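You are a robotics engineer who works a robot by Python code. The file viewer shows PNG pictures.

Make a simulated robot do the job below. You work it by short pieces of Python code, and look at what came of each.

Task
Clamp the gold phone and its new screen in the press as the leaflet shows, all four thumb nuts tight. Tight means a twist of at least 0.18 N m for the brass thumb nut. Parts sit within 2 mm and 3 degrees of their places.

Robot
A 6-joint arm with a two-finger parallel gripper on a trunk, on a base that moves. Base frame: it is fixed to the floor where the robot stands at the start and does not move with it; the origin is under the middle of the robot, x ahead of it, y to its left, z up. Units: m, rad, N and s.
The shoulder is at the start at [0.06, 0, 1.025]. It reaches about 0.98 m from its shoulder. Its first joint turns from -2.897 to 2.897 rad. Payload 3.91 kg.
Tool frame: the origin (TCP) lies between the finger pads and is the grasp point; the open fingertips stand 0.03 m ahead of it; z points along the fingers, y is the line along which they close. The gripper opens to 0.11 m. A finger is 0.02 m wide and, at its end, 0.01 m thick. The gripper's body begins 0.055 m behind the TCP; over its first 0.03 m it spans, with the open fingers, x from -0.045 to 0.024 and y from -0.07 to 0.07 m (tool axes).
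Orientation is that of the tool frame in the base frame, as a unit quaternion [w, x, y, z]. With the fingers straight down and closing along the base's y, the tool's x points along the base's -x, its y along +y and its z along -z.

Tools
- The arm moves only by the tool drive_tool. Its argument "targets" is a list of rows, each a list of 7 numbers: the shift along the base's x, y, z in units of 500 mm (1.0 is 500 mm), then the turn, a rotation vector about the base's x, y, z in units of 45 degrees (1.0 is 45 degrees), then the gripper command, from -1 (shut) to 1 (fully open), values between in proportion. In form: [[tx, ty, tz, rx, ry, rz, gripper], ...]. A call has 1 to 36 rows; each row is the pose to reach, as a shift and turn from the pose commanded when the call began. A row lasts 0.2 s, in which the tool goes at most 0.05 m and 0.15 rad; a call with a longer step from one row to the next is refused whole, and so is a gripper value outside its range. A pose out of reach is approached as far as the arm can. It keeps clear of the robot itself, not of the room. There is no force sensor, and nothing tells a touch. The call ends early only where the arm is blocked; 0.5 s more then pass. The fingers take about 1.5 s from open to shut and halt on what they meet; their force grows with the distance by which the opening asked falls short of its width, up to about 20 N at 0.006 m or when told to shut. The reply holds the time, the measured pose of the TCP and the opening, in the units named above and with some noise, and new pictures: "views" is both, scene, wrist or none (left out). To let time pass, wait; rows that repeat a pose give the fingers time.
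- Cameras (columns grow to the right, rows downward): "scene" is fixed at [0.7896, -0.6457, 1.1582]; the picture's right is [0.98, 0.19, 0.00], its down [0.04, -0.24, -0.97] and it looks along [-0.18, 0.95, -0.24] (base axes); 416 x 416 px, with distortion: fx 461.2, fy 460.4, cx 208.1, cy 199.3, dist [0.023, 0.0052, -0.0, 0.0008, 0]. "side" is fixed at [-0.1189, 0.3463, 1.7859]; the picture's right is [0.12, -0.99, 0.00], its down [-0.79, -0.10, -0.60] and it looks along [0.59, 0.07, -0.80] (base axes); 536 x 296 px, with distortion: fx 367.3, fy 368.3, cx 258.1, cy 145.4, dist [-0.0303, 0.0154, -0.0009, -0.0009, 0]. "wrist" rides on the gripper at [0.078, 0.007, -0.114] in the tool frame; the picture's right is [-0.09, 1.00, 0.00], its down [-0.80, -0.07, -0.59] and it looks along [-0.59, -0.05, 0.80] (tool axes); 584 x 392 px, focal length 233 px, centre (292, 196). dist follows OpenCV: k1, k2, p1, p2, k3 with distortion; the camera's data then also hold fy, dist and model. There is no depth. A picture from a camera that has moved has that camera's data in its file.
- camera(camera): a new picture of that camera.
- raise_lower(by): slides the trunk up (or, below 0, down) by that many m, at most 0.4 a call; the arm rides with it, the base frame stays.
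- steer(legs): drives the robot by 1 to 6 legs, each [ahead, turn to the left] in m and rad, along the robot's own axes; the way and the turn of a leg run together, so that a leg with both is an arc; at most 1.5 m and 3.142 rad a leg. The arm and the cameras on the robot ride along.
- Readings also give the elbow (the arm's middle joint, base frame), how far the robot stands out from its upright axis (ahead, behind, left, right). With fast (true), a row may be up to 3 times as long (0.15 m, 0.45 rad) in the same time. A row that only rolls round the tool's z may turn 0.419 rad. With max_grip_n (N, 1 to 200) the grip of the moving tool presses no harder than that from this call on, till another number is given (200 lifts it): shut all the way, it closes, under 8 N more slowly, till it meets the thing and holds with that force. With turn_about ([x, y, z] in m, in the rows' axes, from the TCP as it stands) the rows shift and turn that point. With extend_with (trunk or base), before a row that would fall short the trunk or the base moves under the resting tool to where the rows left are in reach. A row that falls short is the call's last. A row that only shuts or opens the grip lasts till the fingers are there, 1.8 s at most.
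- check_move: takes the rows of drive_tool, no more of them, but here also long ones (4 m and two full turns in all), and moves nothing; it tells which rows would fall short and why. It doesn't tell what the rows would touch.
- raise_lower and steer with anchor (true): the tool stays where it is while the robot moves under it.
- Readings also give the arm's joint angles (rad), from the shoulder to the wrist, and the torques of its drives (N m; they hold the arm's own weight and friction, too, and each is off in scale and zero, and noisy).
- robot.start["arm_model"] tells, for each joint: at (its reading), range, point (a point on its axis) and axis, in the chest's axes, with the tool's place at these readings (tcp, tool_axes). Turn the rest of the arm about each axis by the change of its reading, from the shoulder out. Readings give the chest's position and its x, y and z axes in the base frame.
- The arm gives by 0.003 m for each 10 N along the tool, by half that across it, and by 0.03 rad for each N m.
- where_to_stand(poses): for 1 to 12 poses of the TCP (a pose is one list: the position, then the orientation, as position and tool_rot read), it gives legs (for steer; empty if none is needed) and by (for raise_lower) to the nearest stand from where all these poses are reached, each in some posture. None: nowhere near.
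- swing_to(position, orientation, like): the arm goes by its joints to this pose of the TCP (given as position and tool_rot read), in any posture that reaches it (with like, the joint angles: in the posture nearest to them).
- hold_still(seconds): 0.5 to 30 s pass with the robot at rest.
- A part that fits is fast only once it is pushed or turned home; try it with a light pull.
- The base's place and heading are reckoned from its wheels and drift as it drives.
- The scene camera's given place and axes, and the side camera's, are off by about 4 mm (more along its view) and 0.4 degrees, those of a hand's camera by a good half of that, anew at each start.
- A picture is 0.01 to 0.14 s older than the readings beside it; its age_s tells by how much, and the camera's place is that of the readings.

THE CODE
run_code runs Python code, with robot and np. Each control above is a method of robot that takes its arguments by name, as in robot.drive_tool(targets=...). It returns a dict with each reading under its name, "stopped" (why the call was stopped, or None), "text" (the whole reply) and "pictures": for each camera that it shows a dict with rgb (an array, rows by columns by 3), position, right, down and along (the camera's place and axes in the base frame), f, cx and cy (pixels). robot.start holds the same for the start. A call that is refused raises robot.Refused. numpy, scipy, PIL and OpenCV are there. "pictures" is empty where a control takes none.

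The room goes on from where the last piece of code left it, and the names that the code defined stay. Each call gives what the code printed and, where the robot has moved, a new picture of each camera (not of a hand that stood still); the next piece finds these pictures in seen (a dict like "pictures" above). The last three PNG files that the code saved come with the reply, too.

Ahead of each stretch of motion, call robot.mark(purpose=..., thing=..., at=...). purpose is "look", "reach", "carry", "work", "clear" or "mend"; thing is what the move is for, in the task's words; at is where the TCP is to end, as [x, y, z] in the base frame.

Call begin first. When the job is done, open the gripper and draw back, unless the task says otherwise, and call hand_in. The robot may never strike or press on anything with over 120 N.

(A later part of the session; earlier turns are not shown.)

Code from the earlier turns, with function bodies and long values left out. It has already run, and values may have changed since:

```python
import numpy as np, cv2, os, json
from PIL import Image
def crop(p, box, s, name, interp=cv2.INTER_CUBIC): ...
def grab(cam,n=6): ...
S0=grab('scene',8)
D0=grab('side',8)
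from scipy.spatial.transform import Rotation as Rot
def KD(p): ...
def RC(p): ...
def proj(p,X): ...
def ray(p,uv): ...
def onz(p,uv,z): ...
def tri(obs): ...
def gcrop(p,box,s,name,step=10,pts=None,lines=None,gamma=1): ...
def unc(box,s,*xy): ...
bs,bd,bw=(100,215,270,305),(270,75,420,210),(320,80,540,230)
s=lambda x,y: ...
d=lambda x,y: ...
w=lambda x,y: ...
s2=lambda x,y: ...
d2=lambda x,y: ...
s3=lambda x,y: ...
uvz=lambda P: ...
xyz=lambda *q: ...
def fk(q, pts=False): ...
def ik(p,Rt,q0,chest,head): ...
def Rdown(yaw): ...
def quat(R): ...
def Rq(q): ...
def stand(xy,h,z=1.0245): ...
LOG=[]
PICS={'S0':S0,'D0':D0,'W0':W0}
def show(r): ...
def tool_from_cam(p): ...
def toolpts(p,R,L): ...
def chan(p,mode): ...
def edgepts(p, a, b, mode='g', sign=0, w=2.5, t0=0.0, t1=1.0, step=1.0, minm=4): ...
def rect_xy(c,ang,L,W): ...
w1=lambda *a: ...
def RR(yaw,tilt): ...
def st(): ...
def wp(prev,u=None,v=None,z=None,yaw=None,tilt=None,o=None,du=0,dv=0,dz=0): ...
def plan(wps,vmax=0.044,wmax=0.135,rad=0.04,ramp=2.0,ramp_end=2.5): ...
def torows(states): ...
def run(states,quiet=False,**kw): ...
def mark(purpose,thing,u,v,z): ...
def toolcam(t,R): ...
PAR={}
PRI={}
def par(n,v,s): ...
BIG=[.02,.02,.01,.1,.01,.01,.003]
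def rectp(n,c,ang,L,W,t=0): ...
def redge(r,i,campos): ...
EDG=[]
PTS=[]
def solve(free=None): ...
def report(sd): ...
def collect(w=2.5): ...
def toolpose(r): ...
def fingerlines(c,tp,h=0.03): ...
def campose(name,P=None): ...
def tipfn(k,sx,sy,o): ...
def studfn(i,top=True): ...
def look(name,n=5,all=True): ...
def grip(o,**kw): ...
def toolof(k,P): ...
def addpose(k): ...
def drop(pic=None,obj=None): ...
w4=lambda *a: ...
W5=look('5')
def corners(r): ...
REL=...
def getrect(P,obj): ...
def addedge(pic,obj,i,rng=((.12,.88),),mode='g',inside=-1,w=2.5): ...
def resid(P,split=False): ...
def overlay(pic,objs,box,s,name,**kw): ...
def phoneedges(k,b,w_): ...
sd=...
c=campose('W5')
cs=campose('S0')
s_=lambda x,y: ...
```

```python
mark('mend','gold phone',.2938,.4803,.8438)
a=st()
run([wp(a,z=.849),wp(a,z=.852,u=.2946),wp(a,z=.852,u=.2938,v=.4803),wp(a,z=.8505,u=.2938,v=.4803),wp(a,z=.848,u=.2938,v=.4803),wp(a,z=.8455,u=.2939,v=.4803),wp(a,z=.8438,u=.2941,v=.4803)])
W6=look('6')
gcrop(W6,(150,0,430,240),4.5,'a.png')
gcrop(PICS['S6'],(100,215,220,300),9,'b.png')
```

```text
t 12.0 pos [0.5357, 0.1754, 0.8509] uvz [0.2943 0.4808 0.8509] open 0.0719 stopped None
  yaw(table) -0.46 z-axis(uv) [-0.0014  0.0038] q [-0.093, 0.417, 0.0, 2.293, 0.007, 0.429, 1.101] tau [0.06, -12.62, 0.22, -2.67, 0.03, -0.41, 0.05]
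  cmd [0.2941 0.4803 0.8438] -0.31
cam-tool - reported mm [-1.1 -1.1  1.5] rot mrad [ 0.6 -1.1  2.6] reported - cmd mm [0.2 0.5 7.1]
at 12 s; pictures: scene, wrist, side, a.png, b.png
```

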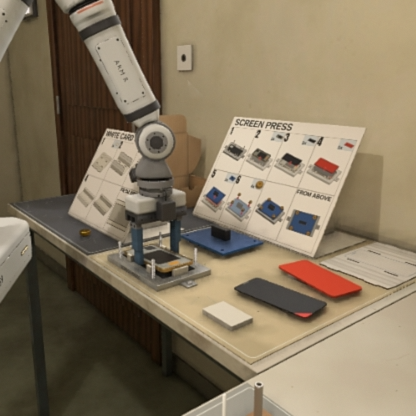

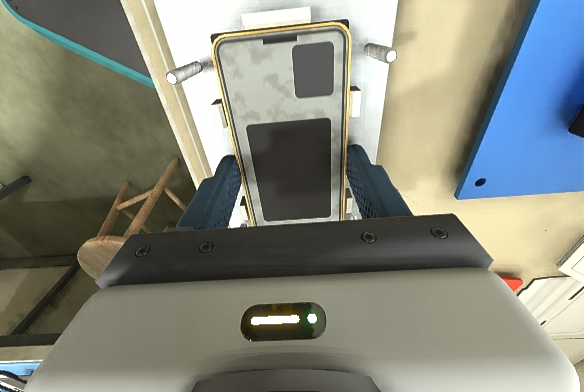

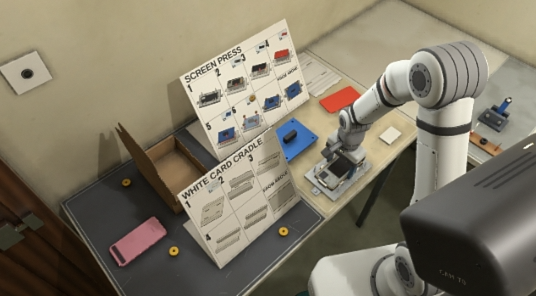

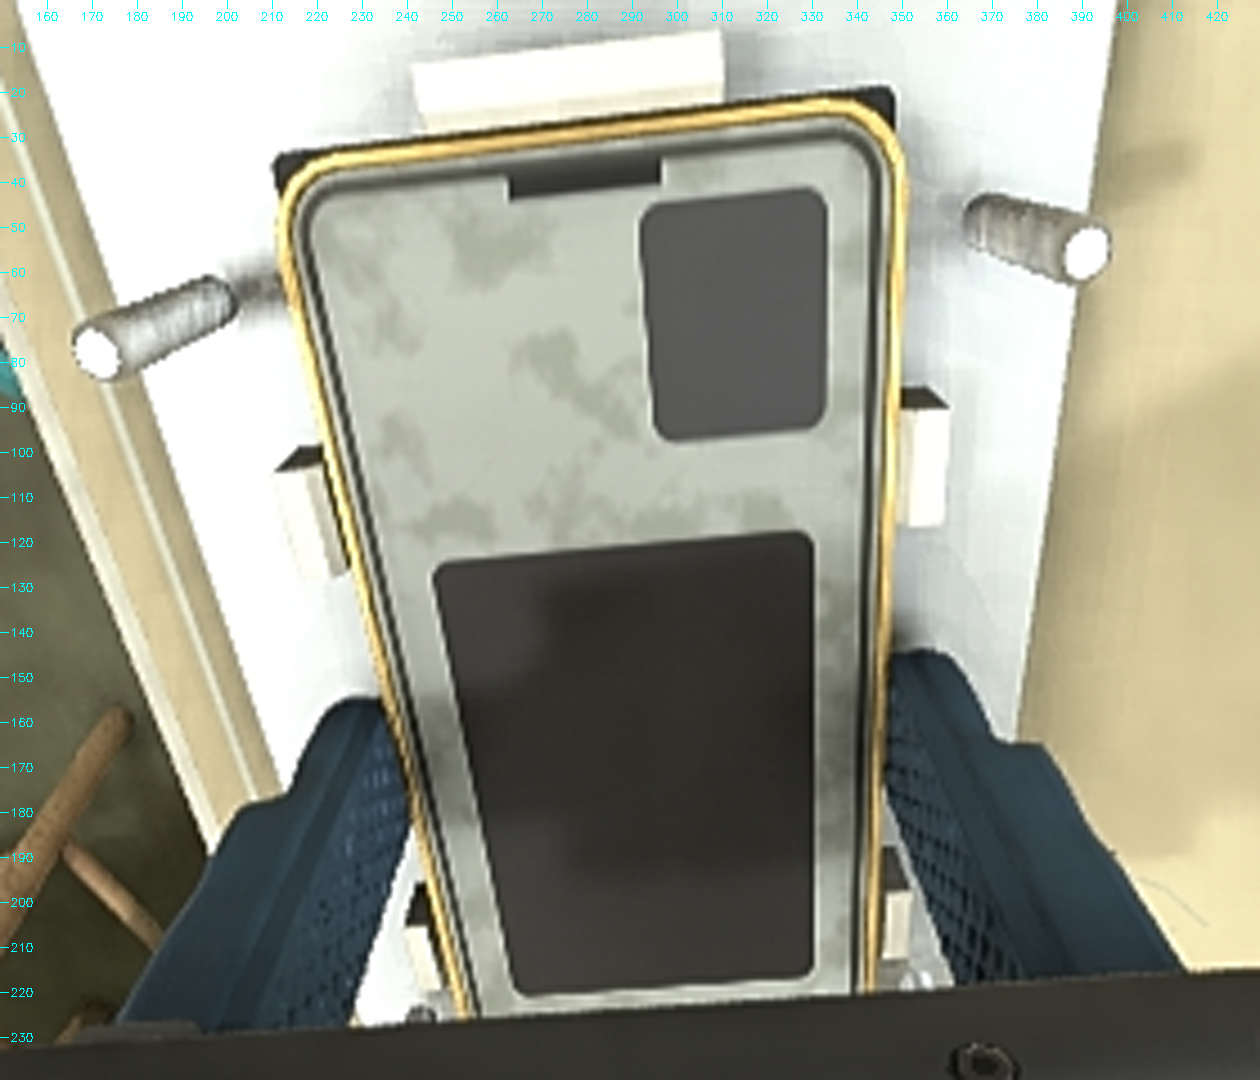

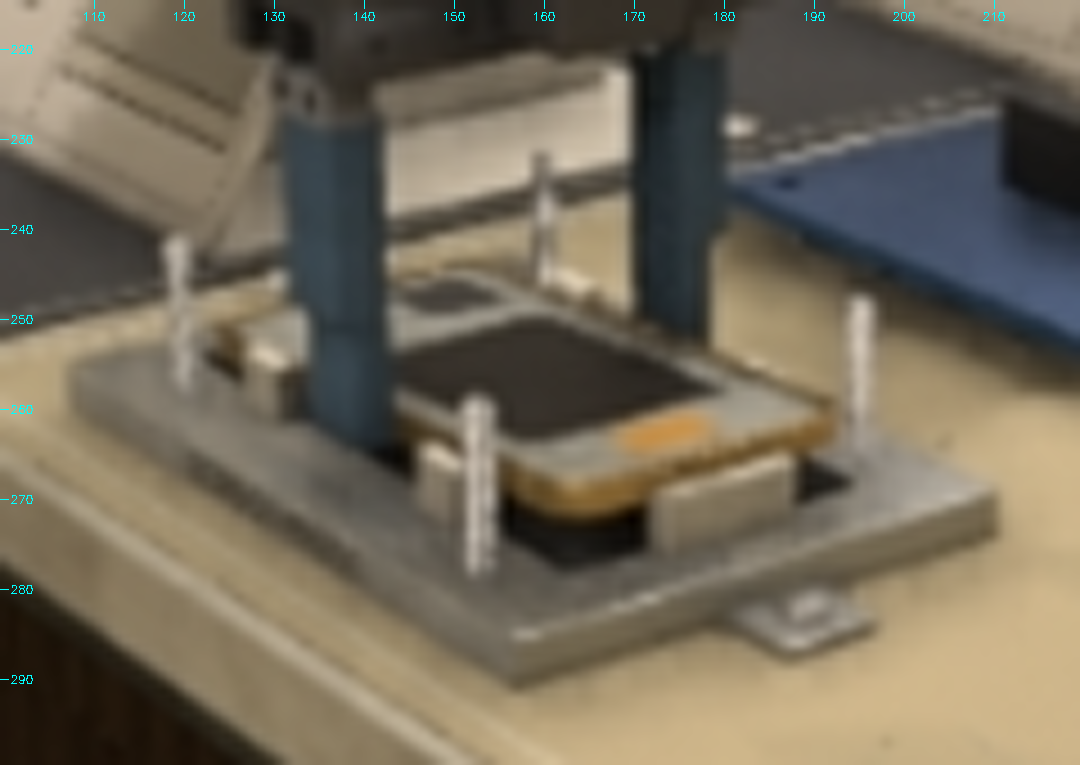

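```python
addpose('6'); par('ph6',PAR['ph5'],[.005,.005,.005,.05,.05,.1])
PTS.append(('W6',studfn(0),w4(97,353)[0],.3)); PTS.append(('W6',studfn(3),w4(1086,250)[0],.3))
for w_ in (4,2,1.5):
    drop('W6'); drop('S6')
    addedge('W6','base',2,((.45,.9),),mode='b',inside=1,w=w_); addedge('W6','base',0,((.28,.48),),mode='b',inside=1,w=w_)
    addedge('W6','plate',0,((.3,.97),),mode='rb',w=w_); addedge('W6','plate',1,((.03,.7),),mode='rb',w=w_)
    addedge('W6','mat',3,((.03,.22),(.78,.97)),w=w_)
    phoneedges('6','ph6',w_)
    sd=solve(['e6','ph6'])
report(sd); print(corners(getrect(PAR,'ph6:phone')))
def side_by(pics,box,s,name,gamma=1):
    ims=[]
    for p in pics:
        gcrop(p,box,s,'t.png',gamma=gamma); ims.append(np.array(Image.open('t.png')))
    os.remove('t.png'); Image.fromarray(np.vstack(ims) if ims[0].shape[1]>ims[0].shape[0] else np.hstack(ims)).save(name)
side_by([W5,W6],(228,180,368,232),10,'a.png')
side_by([W5,W6],(205,75,368,132),9,'b.png')
side_by([D0,PICS['D6']],(330,138,375,172),16,'c.png')
```

```text
e6 [ 0.0007 -0.0001 -0.0016  0.0063  0.0033  0.0041] +- [0.1 0.1 0.1 1.2 1.6 0.9]
ph6 [ 0.2947  0.4809  0.8276 -0.0041 -0.0021 -0.0501] +- [0.1 0.1 0.1 1.5 6.2 3. ]
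[[0.2193 0.4449 0.8239]
 [0.3701 0.4443 0.8315]
 [0.3704 0.5166 0.8313]
 [0.2196 0.5172 0.8238]]
at 12 s; pictures: a.png, b.png, c.png
```

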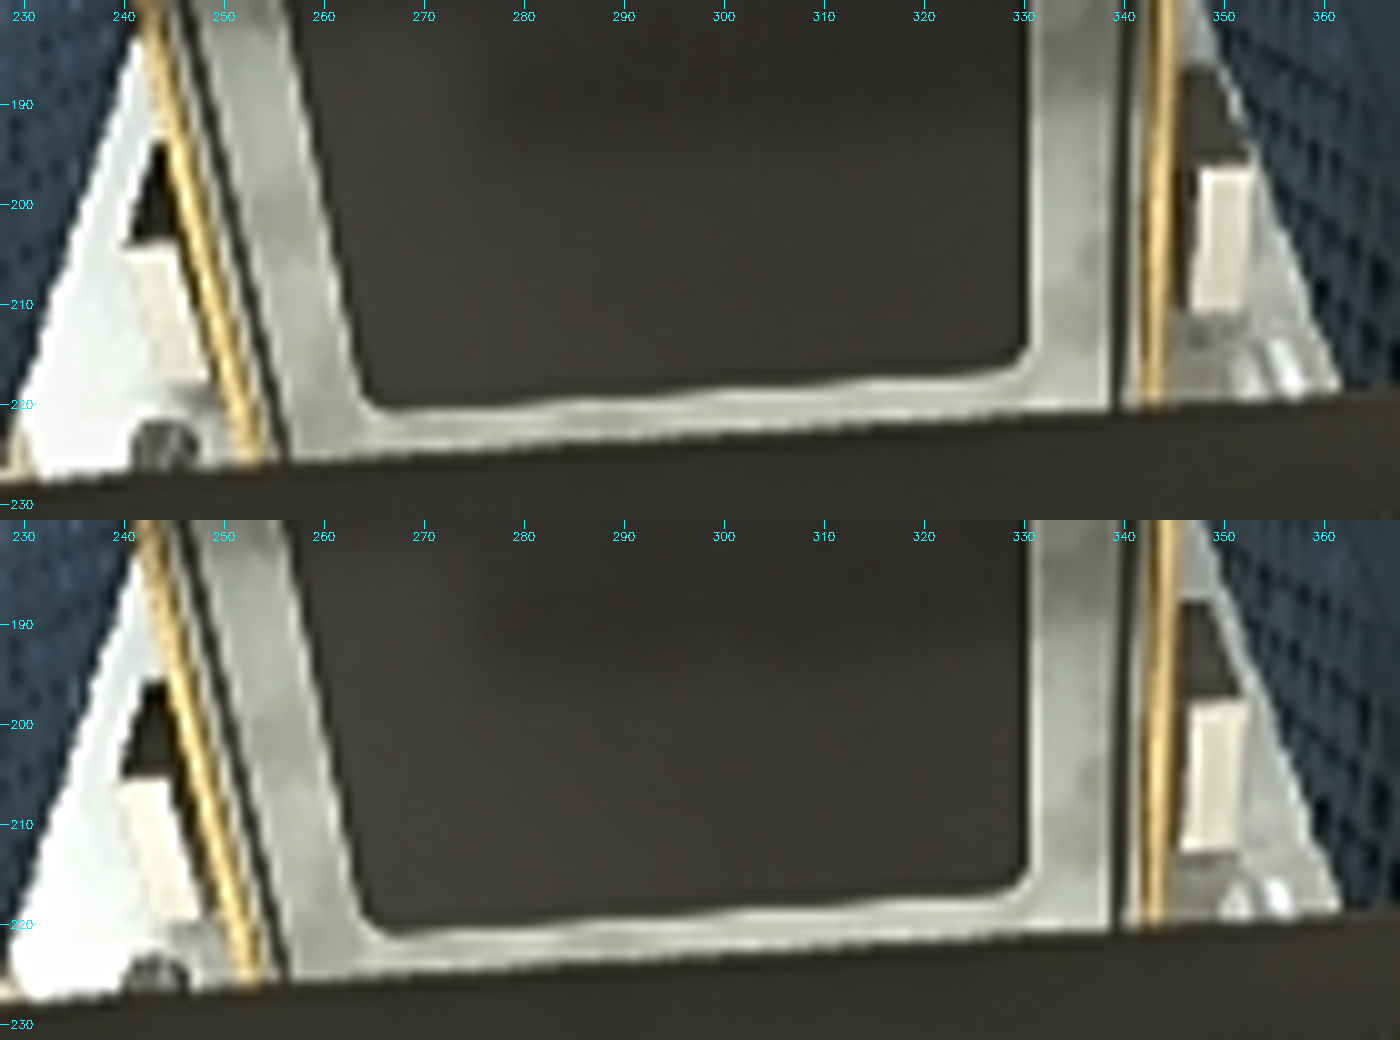

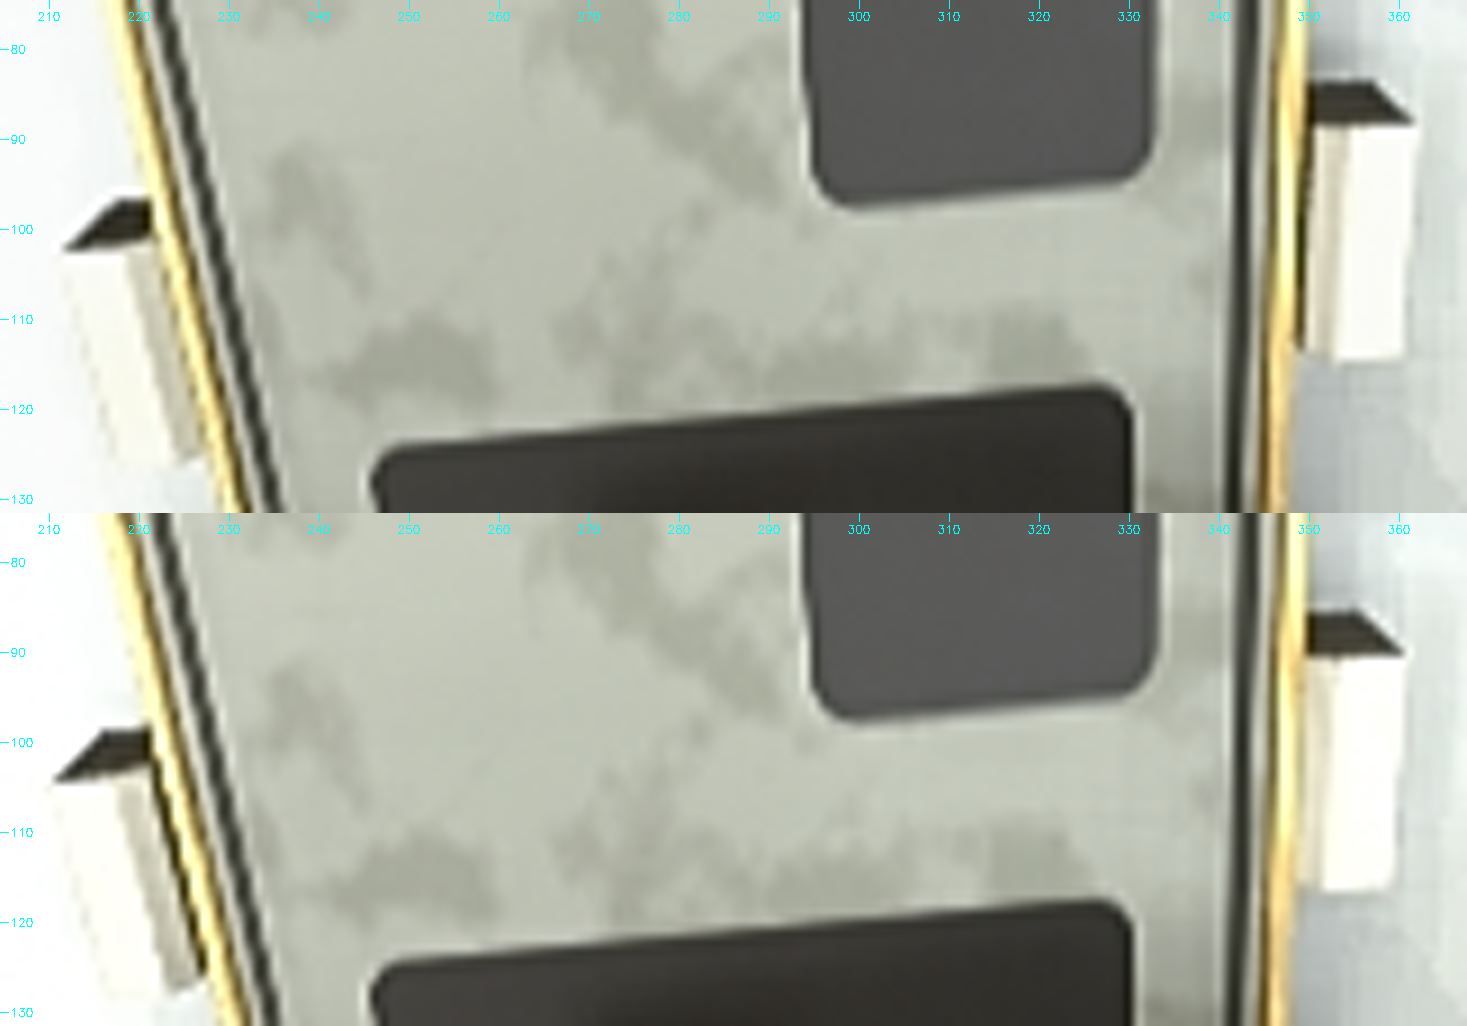

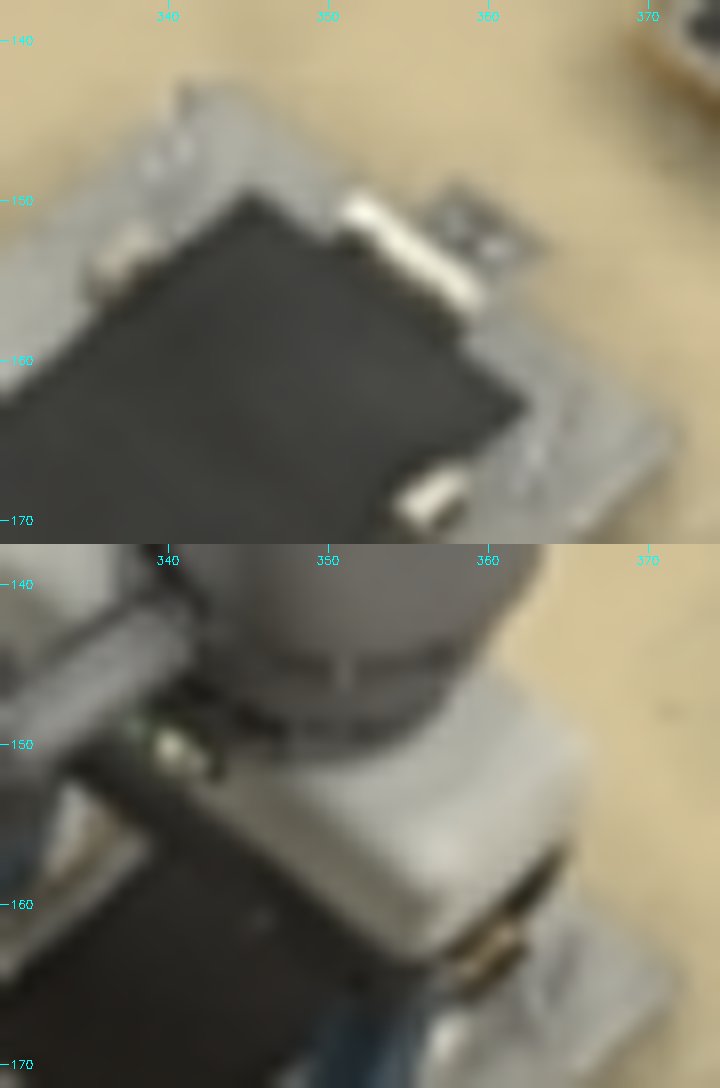

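```python
mark('mend','gold phone',.2932,.480,.8438)
a=wp(st(),v=.4800)
run([wp(a,z=.849),wp(a,z=.8525,u=.2938),wp(a,z=.8525,u=.2928),wp(a,z=.8515,u=.2928),wp(a,z=.849,u=.2928),wp(a,z=.8465,u=.2930),wp(a,z=.8442,u=.2934)])
W7=look('7')
gcrop(W7,(150,0,430,240),4.5,'a.png')
gcrop(PICS['S7'],(100,215,220,300),9,'b.png')
```

```text
t 13.6 pos [0.5355, 0.1754, 0.8459] uvz [0.2941 0.4806 0.8459] open 0.0718 stopped None
  yaw(table) -0.46 z-axis(uv) [-0.0026  0.0012] q [-0.094, 0.426, 0.0, 2.299, 0.003, 0.419, 1.105] tau [0.44, -19.6, 0.17, -5.15, 0.15, 0.07, -0.06]
  cmd [0.2934 0.48   0.8442] -0.31
cam-tool - reported mm [-0.8 -1.   1.7] rot mrad [-0.7 -1.4 -2.3] reported - cmd mm [0.7 0.6 1.7]
at 14 s; pictures: scene, wrist, side, a.png, b.png
```

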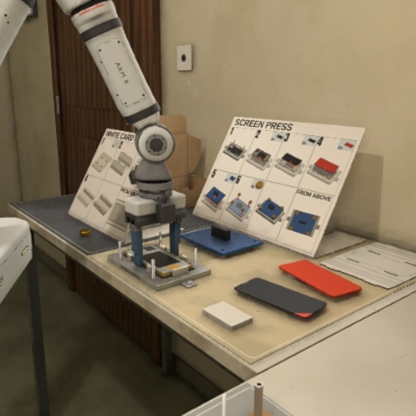

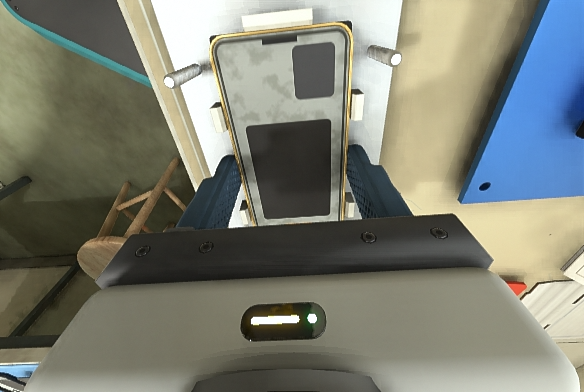

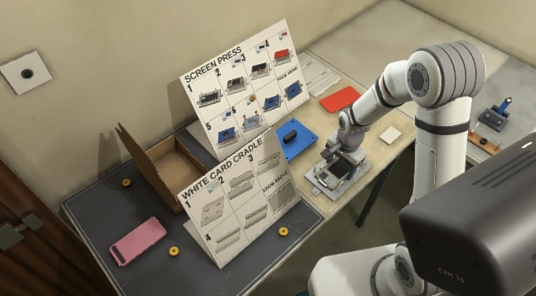

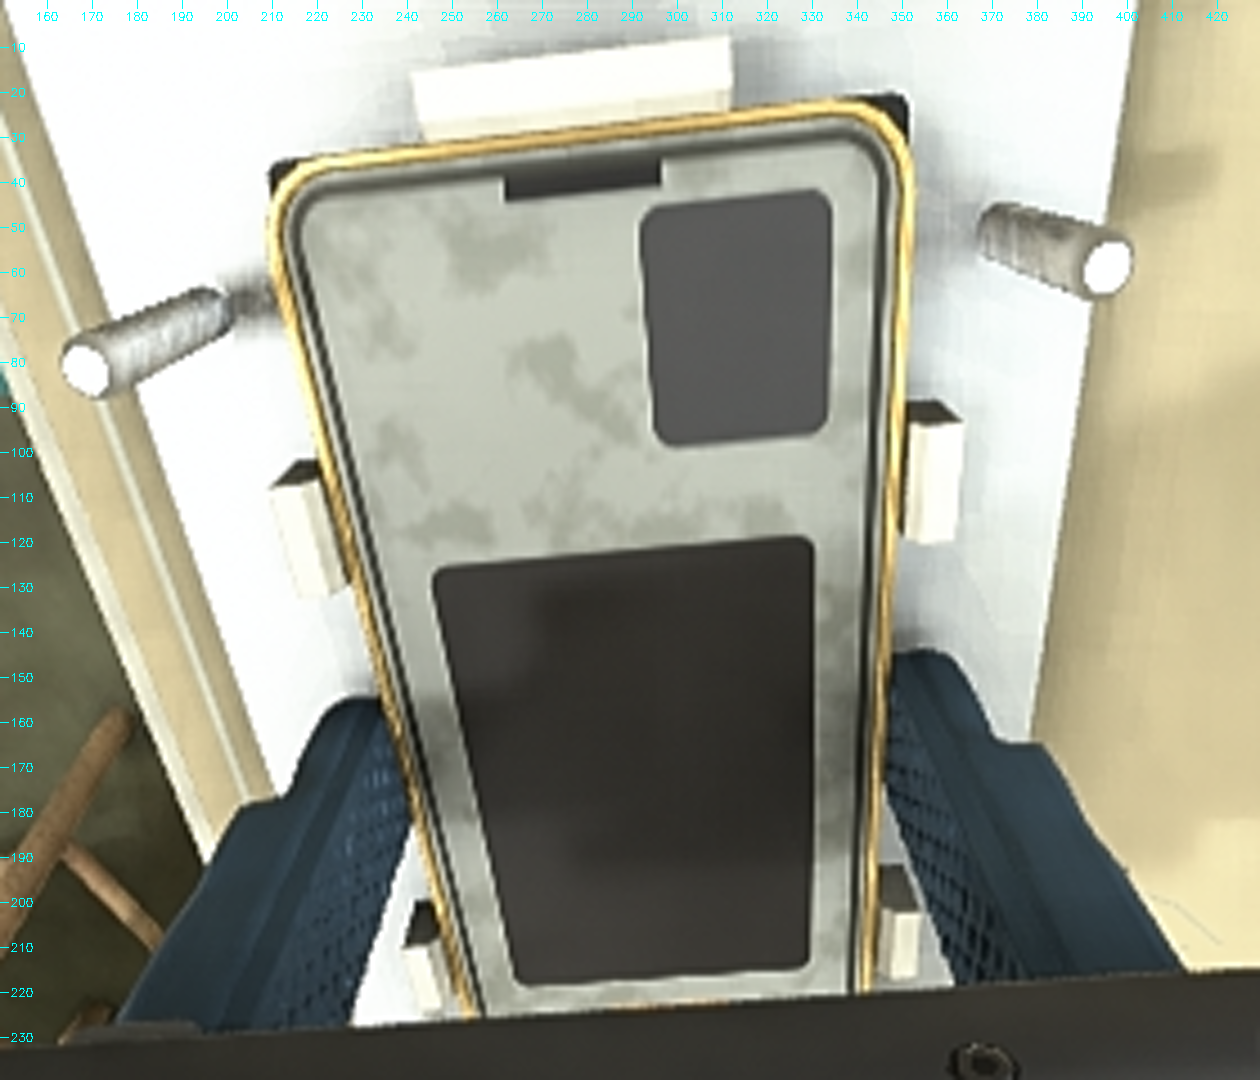

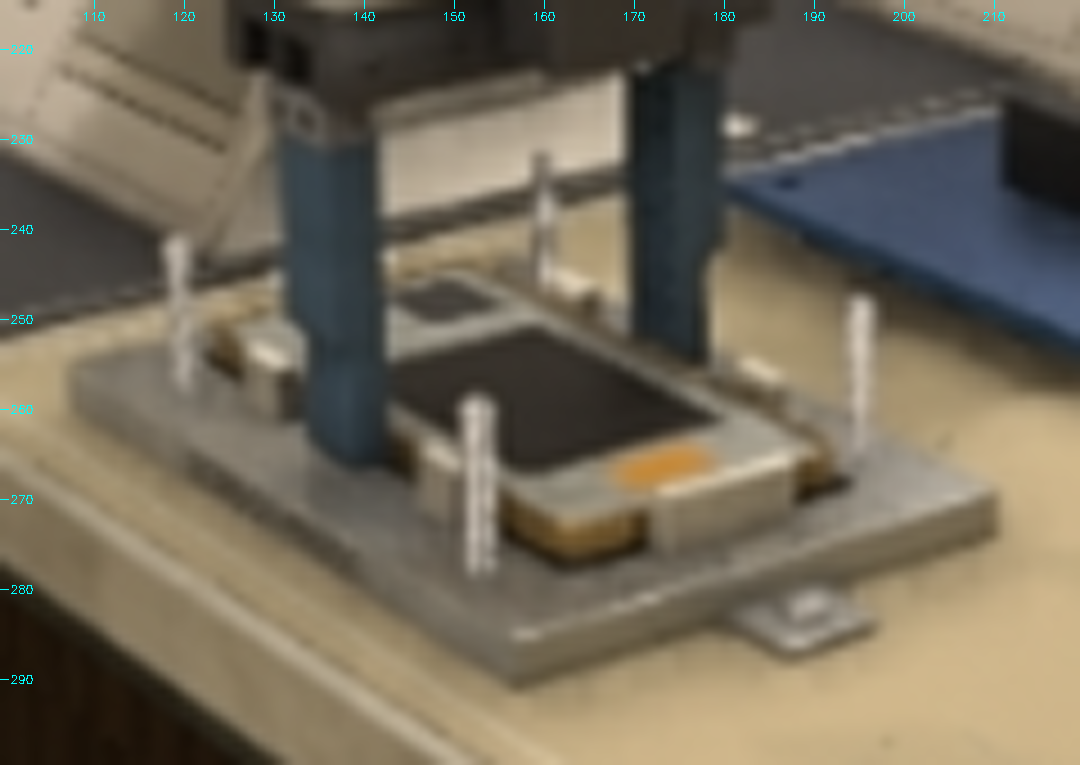

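```python
mark('clear','gold phone',.2938,.4803,.893)
a=st()
run([wp(a,o=.084,z=.8455,u=.2938,v=.4803)],quiet=True)
run([st()],quiet=True) if LOG[-1]['opening']<.078 else None
print(LOG[-1]['opening'],LOG[-1]['clock'])
mark('reach','new screen',.5428,.5594,.862)
run(plan([dict(z=.898),dict(u=.53,v=.555,z=.895,yaw=6.2),dict(u=.5428,v=.5594,z=.862,o=.082)],rad=.025))
W8=look('8')
gcrop(W8,(170,0,584,240),3.3,'a.png')
gcrop(PICS['S8'],(100,215,220,300),9,'b.png')
gcrop(PICS['S8'],(225,250,345,330),10,'c.png',gamma=.7)
```

```text
0.0835 14.4
t 17.1 pos [0.7751, 0.074, 0.8629] uvz [0.5423 0.5587 0.8629] open 0.0814 stopped None
  yaw(table) 5.96 z-axis(uv) [ 0.0008 -0.0018] q [0.223, 0.752, 0.0, 1.564, 0.0, 0.826, 0.679] tau [0.58, -34.32, 0.17, -9.0, 0.05, -0.07, 0.02]
  cmd [0.5428 0.5594 0.862 ] 6.2
cam-tool - reported mm [3.3 1.1 1.5] rot mrad [ 3.  -0.2 -0.3] reported - cmd mm [-0.5 -0.7  0.9]
at 17 s; pictures: scene, wrist, side, a.png, b.png, c.png
```

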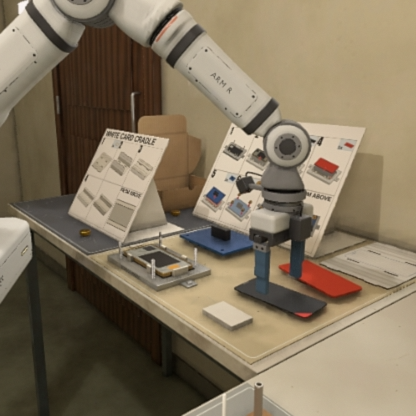

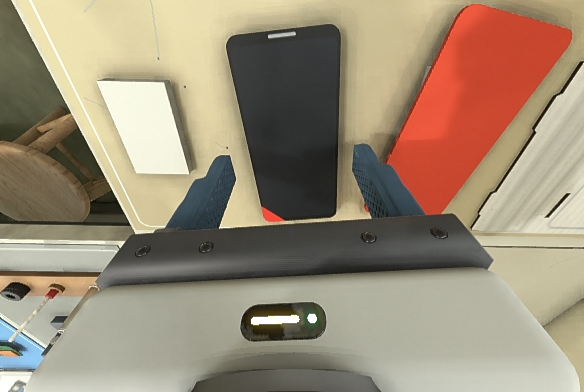

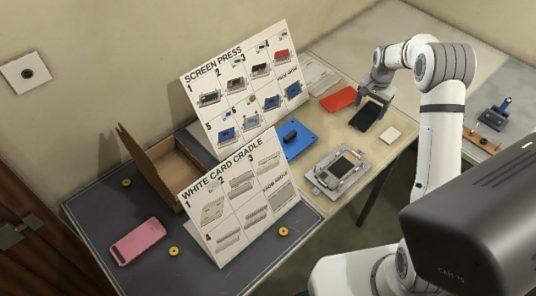

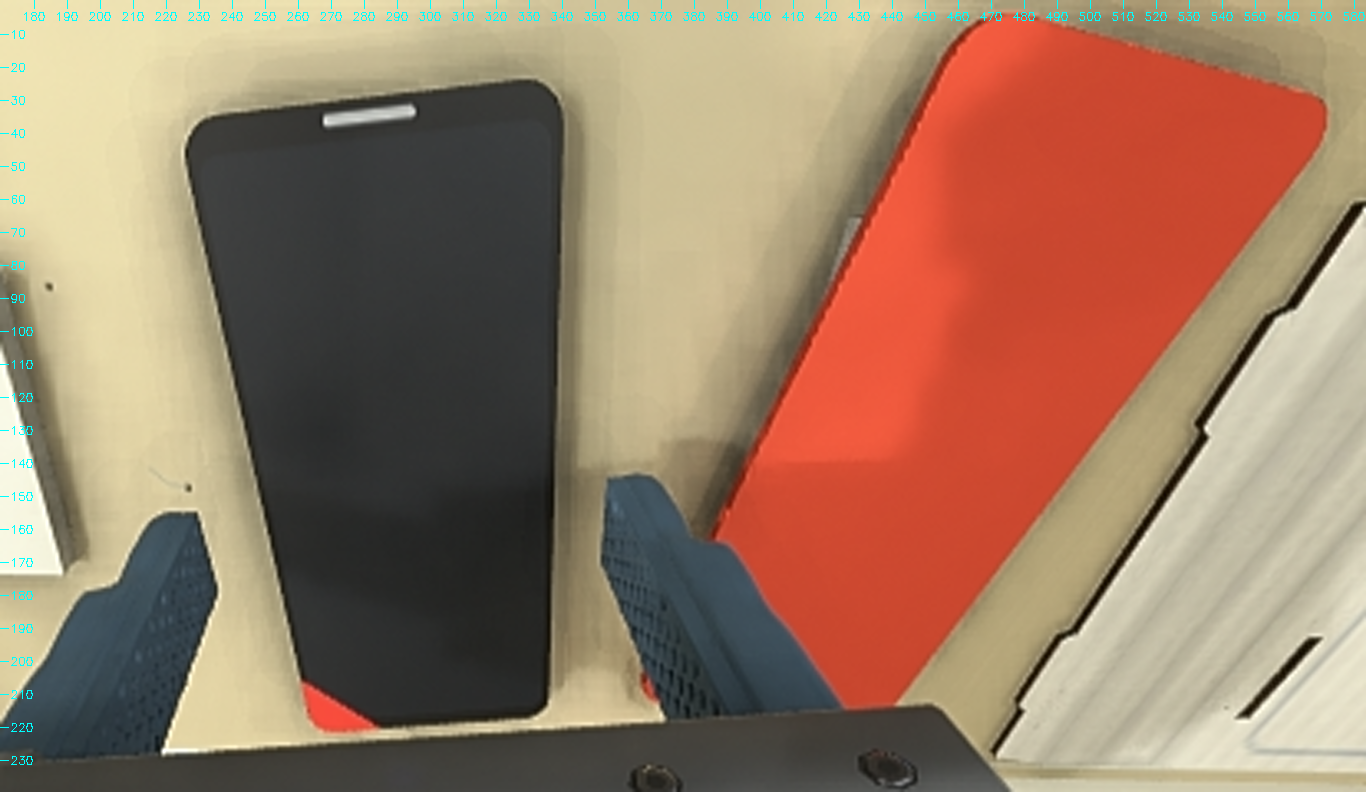

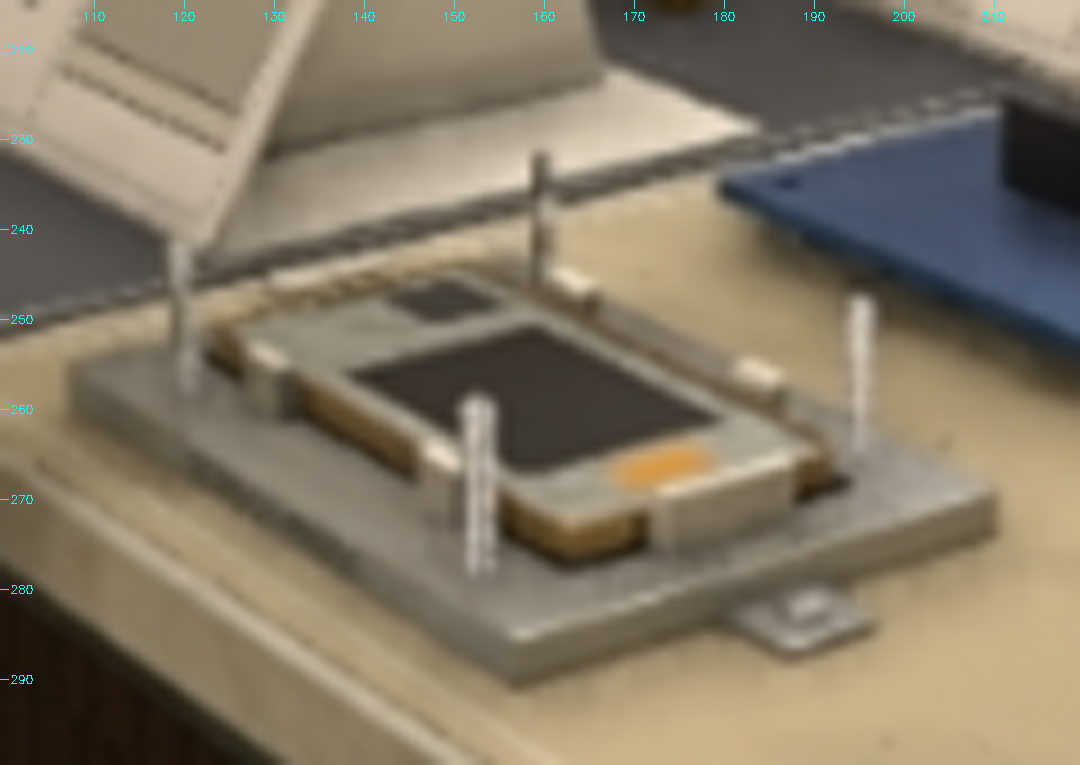

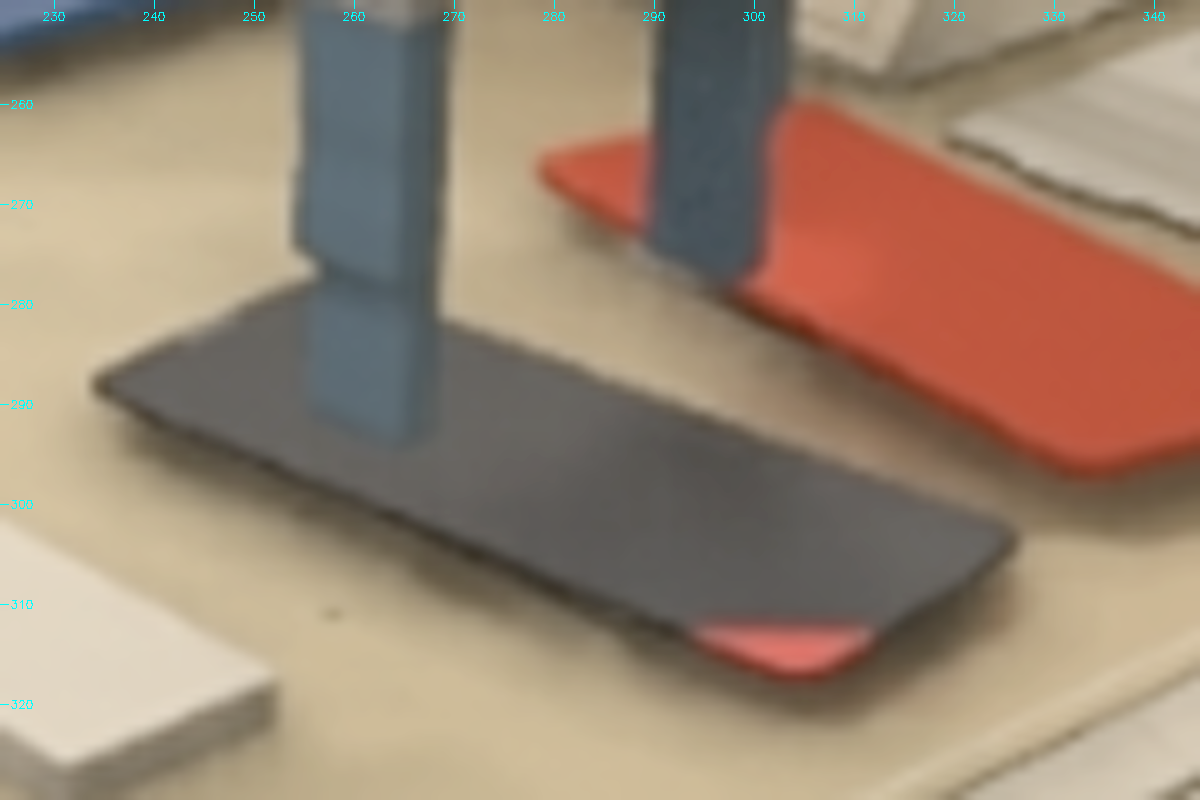

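```python
addpose('7'); addpose('8'); par('ph7',[.2945,.4805,.8238,-.005,0,0],[.005,.005,.005,.05,.005,.005])
PTS.append(('W7',studfn(0),w4(85,372)[0],.3)); PTS.append(('W7',studfn(3),w4(1106,267)[0],.3))
for sx,px in((1,(289.2,274.2)),(-1,(297.6,278.6))): PTS.append(('S8',tipfn('8',sx,1,.0816),np.array(px),.5))
par('blk',[.5335,.453,.812,-.008,.07,.043,0],BIG[:6]+[1e-6])
PRI['screen'][0][6]=.002; PRI['screen'][1][6]=.0007; PRI['pad'][0][6]=.003; PRI['pad'][1][6]=.001
EDG[:]=[e for e in EDG if not(e['obj']=='screen' and e['pic']=='S0' and e['i'] in(0,1)) and not(e['obj']=='pad' and e['pic'] in('S0','D0'))]
for w_ in (3,1.5):
    drop('W7'); drop('W8'); drop(obj='blk'); drop('S8'); drop('S7')
    addedge('W7','base',2,((.45,.9),),mode='b',inside=1,w=w_); addedge('W7','base',0,((.28,.48),),mode='b',inside=1,w=w_)
    addedge('W7','plate',0,((.3,.97),),mode='rb',w=w_); addedge('W7','plate',1,((.03,.6),),mode='rb',w=w_)
    phoneedges('7','ph7',w_)
    for i in range(4):
        addedge('W8','screen',i,[((.1,.8),),((.4,.85),),((.1,.9),),((.15,.85),)][i],mode='r',w=w_)
        addedge('W8','blk',i,mode='b',inside=1,w=w_); addedge('S8','blk',i,mode='b',inside=1,w=w_)
    addedge('W8','pad',0,((.1,.6),),mode='rg',inside=1,w=w_); addedge('W8','pad',2,((.2,.9),),mode='rg',inside=1,w=w_); addedge('W8','pad',3,((.15,.8),),mode='rg',inside=1,w=w_)
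    addedge('S8','pad',2,((.1,.9),),mode='G',inside=-1,w=w_)
    sd=solve()
report(sd)
overlay('W8',['screen','pad','blk'],(80,0,584,240),2.8,'a.png')
overlay('S8',['screen','pad','blk'],(195,250,370,335),8,'b.png')
```

```text
camS [-0.0098 -0.0015  0.0007  0.0069 -0.0161  0.0039] +- [1.6 1.5 1.5 1.7 2.  1.4]
camD [-0.0002 -0.0052  0.0078  0.0064  0.0002 -0.0011] +- [3.3 4.  3.  3.4 2.9 1.8]
camW [-0.0005  0.0015  0.0004  0.0013 -0.0033 -0.0016] +- [0.3 0.4 0.4 1.5 1.7 1.4]
odo0 [-0.0001  0.0034 -0.0013] +- [1.1 0.7 2.8]
mat [ 0.2949  0.4804  0.8162 -0.0061  0.1522  0.0727  0.    ] +- [0.3 0.2 0.4 1.6 0.2 0.2 0. ]
base [ 0.2947  0.4805  0.8156 -0.0071  0.1871  0.1198  0.0084] +- [0.4 0.2 1.  1.9 0.6 0.7 3. ]
bat [ 0.5407  0.4525  0.819  -0.012   0.0751  0.0511  0.    ] +- [0.4 0.3 0.5 4.4 0.2 0.2 0. ]
sq [ 0.4786  0.4696  0.8189 -0.0112  0.0255  0.0213 -0.    ] +- [ 0.3  0.3  0.5 10.3  0.1  0.1  0. ]
screen [0.5418 0.5593 0.8135 0.1105 0.1435 0.0676 0.0025] +- [0.4 0.3 0.5 2.3 0.5 0.2 0.5]
pad [ 0.5358  0.6701  0.8168 -0.1754  0.1515  0.0711  0.0021] +- [4.9 1.3 1.2 3.6 9.7 1.1 0.9]
plate [ 0.2678  0.669   0.8154 -0.0088  0.1562  0.1189  0.0036] +- [0.4 0.5 0.7 2.2 0.5 0.8 0.5]
phone [ 0.5333  0.4526  0.819  -0.0128  0.1503  0.072   0.0051] +- [0.4 0.3 0.3 3.  0.5 0.3 0.8]
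fing [0.0095 0.0006 0.0282] +- [0.1 0.2 0.5]
stud [0.0619 0.0478 0.0346] +- [0.1 0.2 0.4]
inner [ 0.5332  0.4527  0.8189 -0.0111  0.1427  0.0638  0.    ] +- [0.4 0.3 0.3 3.1 0.5 0.3 0. ]
e0 [-0.      0.     -0.0001 -0.0054 -0.0048 -0.0002] +- [0.4 0.4 0.4 1.8 3.3 2.3]
e1 [ 0.      0.      0.0001 -0.0006 -0.0051 -0.0027] +- [0.4 0.3 0.3 1.7 2.  1.3]
e2 [-0.0001 -0.      0.0001  0.0013 -0.0017 -0.0046] +- [0.3 0.3 0.3 2.  2.2 2. ]
e3 [ 0.      0.0001  0.0004  0.0031  0.0005 -0.0006] +- [0.3 0.3 0.5 2.7 2.2 2. ]
e4 [-0.0003 -0.0002  0.0009  0.0021 -0.0001  0.0008] +- [0.2 0.2 0.3 1.7 1.7 1.4]
bat4 [ 0.3018  0.4792  0.8435 -0.0099  0.0752  0.0513 -0.    ] +- [0.3 0.2 0.4 3.9 0.1 0.1 0. ]
sq4 [ 0.2394  0.4961  0.8441 -0.012   0.0255  0.0214 -0.    ] +- [0.3 0.3 0.7 8.6 0.1 0.1 0. ]
inner4 [ 0.2941  0.4793  0.8439 -0.0081  0.1429  0.064   0.    ] +- [0.3 0.3 0.4 3.  0.1 0.1 0. ]
phone4 [ 0.2942  0.4793  0.8441 -0.009   0.1508  0.0723  0.0048] +- [0.3 0.3 0.4 3.2 0.1 0.1 0. ]
blk [ 0.531   0.4528  0.8119 -0.0036  0.0695  0.0435  0.    ] +- [0.4 0.3 0.5 4.8 0.2 0.2 0. ]
e5 [ 0.0014  0.0003 -0.0004  0.002   0.0013  0.0009] +- [0.2 0.2 0.3 1.6 1.8 1.3]
ph5 [ 0.2957  0.4801  0.8282 -0.0059 -0.0035 -0.0578] +- [0.3 0.2 0.4 2.1 6.3 3.2]
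e6 [ 0.0007  0.     -0.0006  0.0011  0.0017  0.001 ] +- [0.2 0.2 0.3 1.5 1.8 1.3]
ph6 [ 0.2948  0.4808  0.8277 -0.0064 -0.0036 -0.0519] +- [0.3 0.2 0.4 2.1 6.3 3.3]
e7 [-0.0001 -0.0003  0.      0.0013 -0.0003  0.0003] +- [0.2 0.2 0.3 1.5 1.7 1.3]
e8 [-0.0012  0.     -0.0002  0.0001 -0.0002  0.0031] +- [0.3 0.3 0.3 2.3 2.2 2.3]
ph7 [ 0.294   0.4803  0.8233 -0.0067 -0.0003  0.0043] +- [0.3 0.2 0.4 2.2 3.9 2.8]
at 17 s; pictures: a.png, b.png
```

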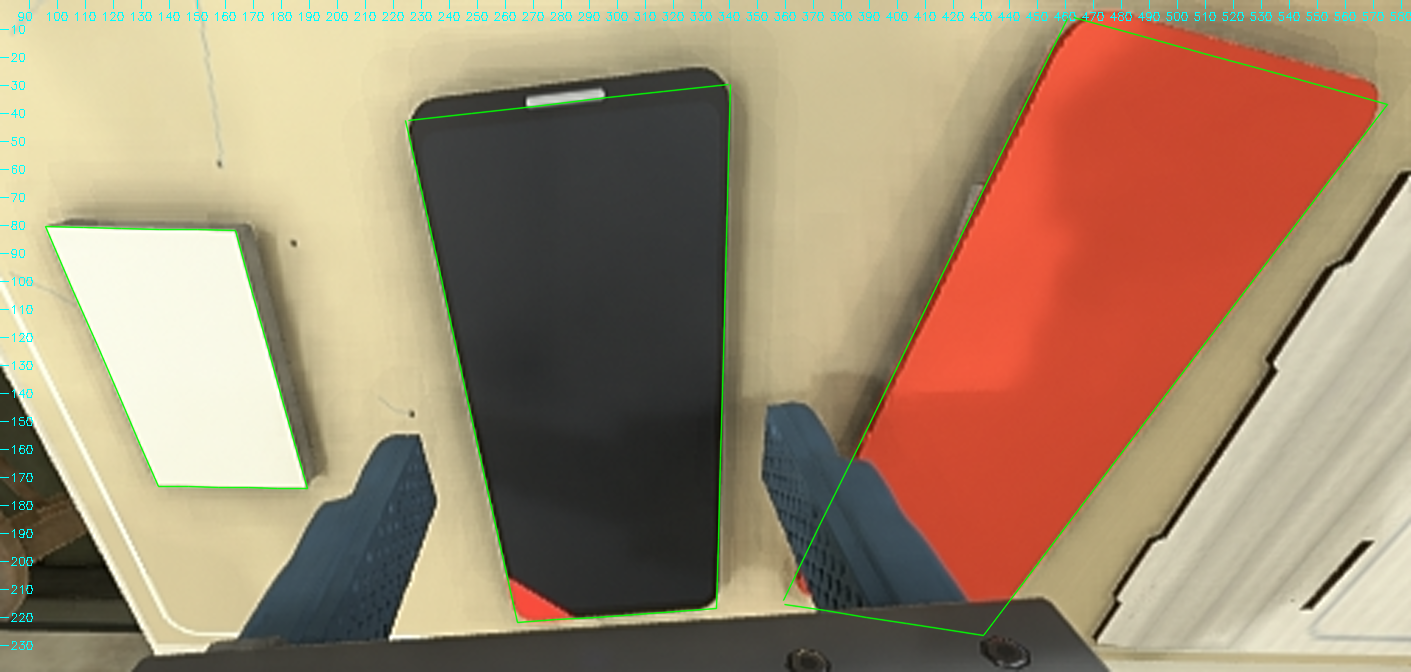

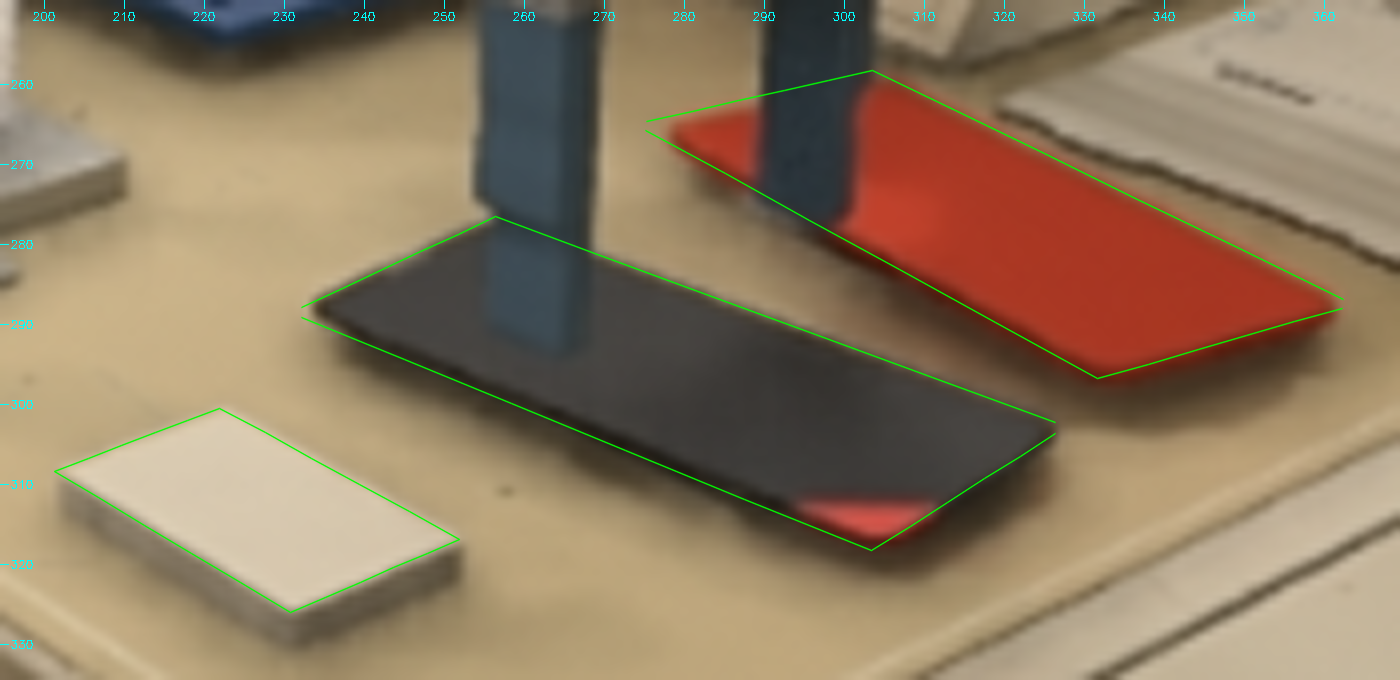

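```python
PAR['screen'][0]-=.0015; PAR['screen'][4]+=.003; PAR['pad'][0]-=.001; PAR['pad'][4]+=.002
for w_ in (4,1.5):
    EDG[:]=[e for e in EDG if not(e['pic']=='W8' and e['obj'] in('screen','pad'))]
    for i in range(4): addedge('W8','screen',i,[((.1,.8),),((.4,.85),),((.1,.9),),((.12,.3),(.7,.88))][i],mode='r',w=w_)
    addedge('W8','pad',0,((.1,.6),),mode='rg',inside=1,w=w_); addedge('W8','pad',2,((.2,.9),),mode='G',inside=-1,w=w_); addedge('W8','pad',3,((.25,.85),),mode='G',inside=-1,w=w_)
    sd=solve()
for k in ('camS','camW','screen','pad','blk','fing','e1','e2','e3','e8','mat','ph7'): print(k,PAR[k],(sd[k]*1000).round(1))
print([(e['pic'],e['obj'],e['i'],round(float(r.mean()),2)) for e,r in zip(EDG,resid(PAR,True)) if abs(r.mean())>.3], len(EDG))
overlay('W8',['screen','pad','blk'],(80,0,584,240),2.8,'a.png')
overlay('W3',['screen'],(380,0,584,240),4,'b.png')
overlay('W2',['screen'],(350,0,584,240),4,'c.png')
```

```text
camS [-0.0072 -0.0012  0.0019  0.0065 -0.0128  0.0037] [1.6 1.5 1.5 1.7 1.9 1.3]
camW [-0.0003  0.0017  0.0003  0.0011 -0.0024 -0.0005] [0.3 0.4 0.4 1.5 1.6 1.3]
screen [0.5423 0.559  0.8139 0.1109 0.1469 0.0677 0.0014] [0.4 0.3 0.5 2.2 0.5 0.2 0.5]
pad [ 0.5355  0.6718  0.8157 -0.1755  0.1505  0.0709  0.0033] [0.6 1.  1.2 3.1 0.9 1.  0.8]
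blk [ 0.5328  0.4528  0.8129 -0.0066  0.0692  0.0434  0.    ] [0.4 0.4 0.5 4.6 0.2 0.2 0. ]
fing [0.0094 0.0006 0.0279] [0.1 0.2 0.5]
e1 [ 0.      0.0001  0.     -0.0004 -0.0035 -0.0027] [0.4 0.3 0.3 1.6 1.9 1.3]
e2 [-0.0004  0.0003  0.     -0.0003  0.0001 -0.    ] [0.3 0.3 0.3 1.9 2.1 1.6]
e3 [-0.0008  0.0003  0.0003  0.0023  0.0011  0.0006] [0.4 0.3 0.4 2.4 2.3 2. ]
e8 [ 0.0009 -0.0001  0.     -0.0008 -0.0009  0.0005] [0.4 0.3 0.3 2.3 2.2 1.8]
mat [ 0.2947  0.4803  0.8164 -0.0059  0.1521  0.0726  0.    ] [0.3 0.2 0.4 1.6 0.2 0.2 0. ]
ph7 [ 0.2939  0.4802  0.8236 -0.0066 -0.0007  0.0041] [0.3 0.2 0.4 2.2 3.9 2.8]
[('S0', 'mat', 2, 0.32), ('S0', 'mat', 3, 0.64), ('W0', 'plate', 0, -0.43), ('W1', 'plate', 0, -0.57)] 177
at 17 s; pictures: a.png, b.png, c.png
```

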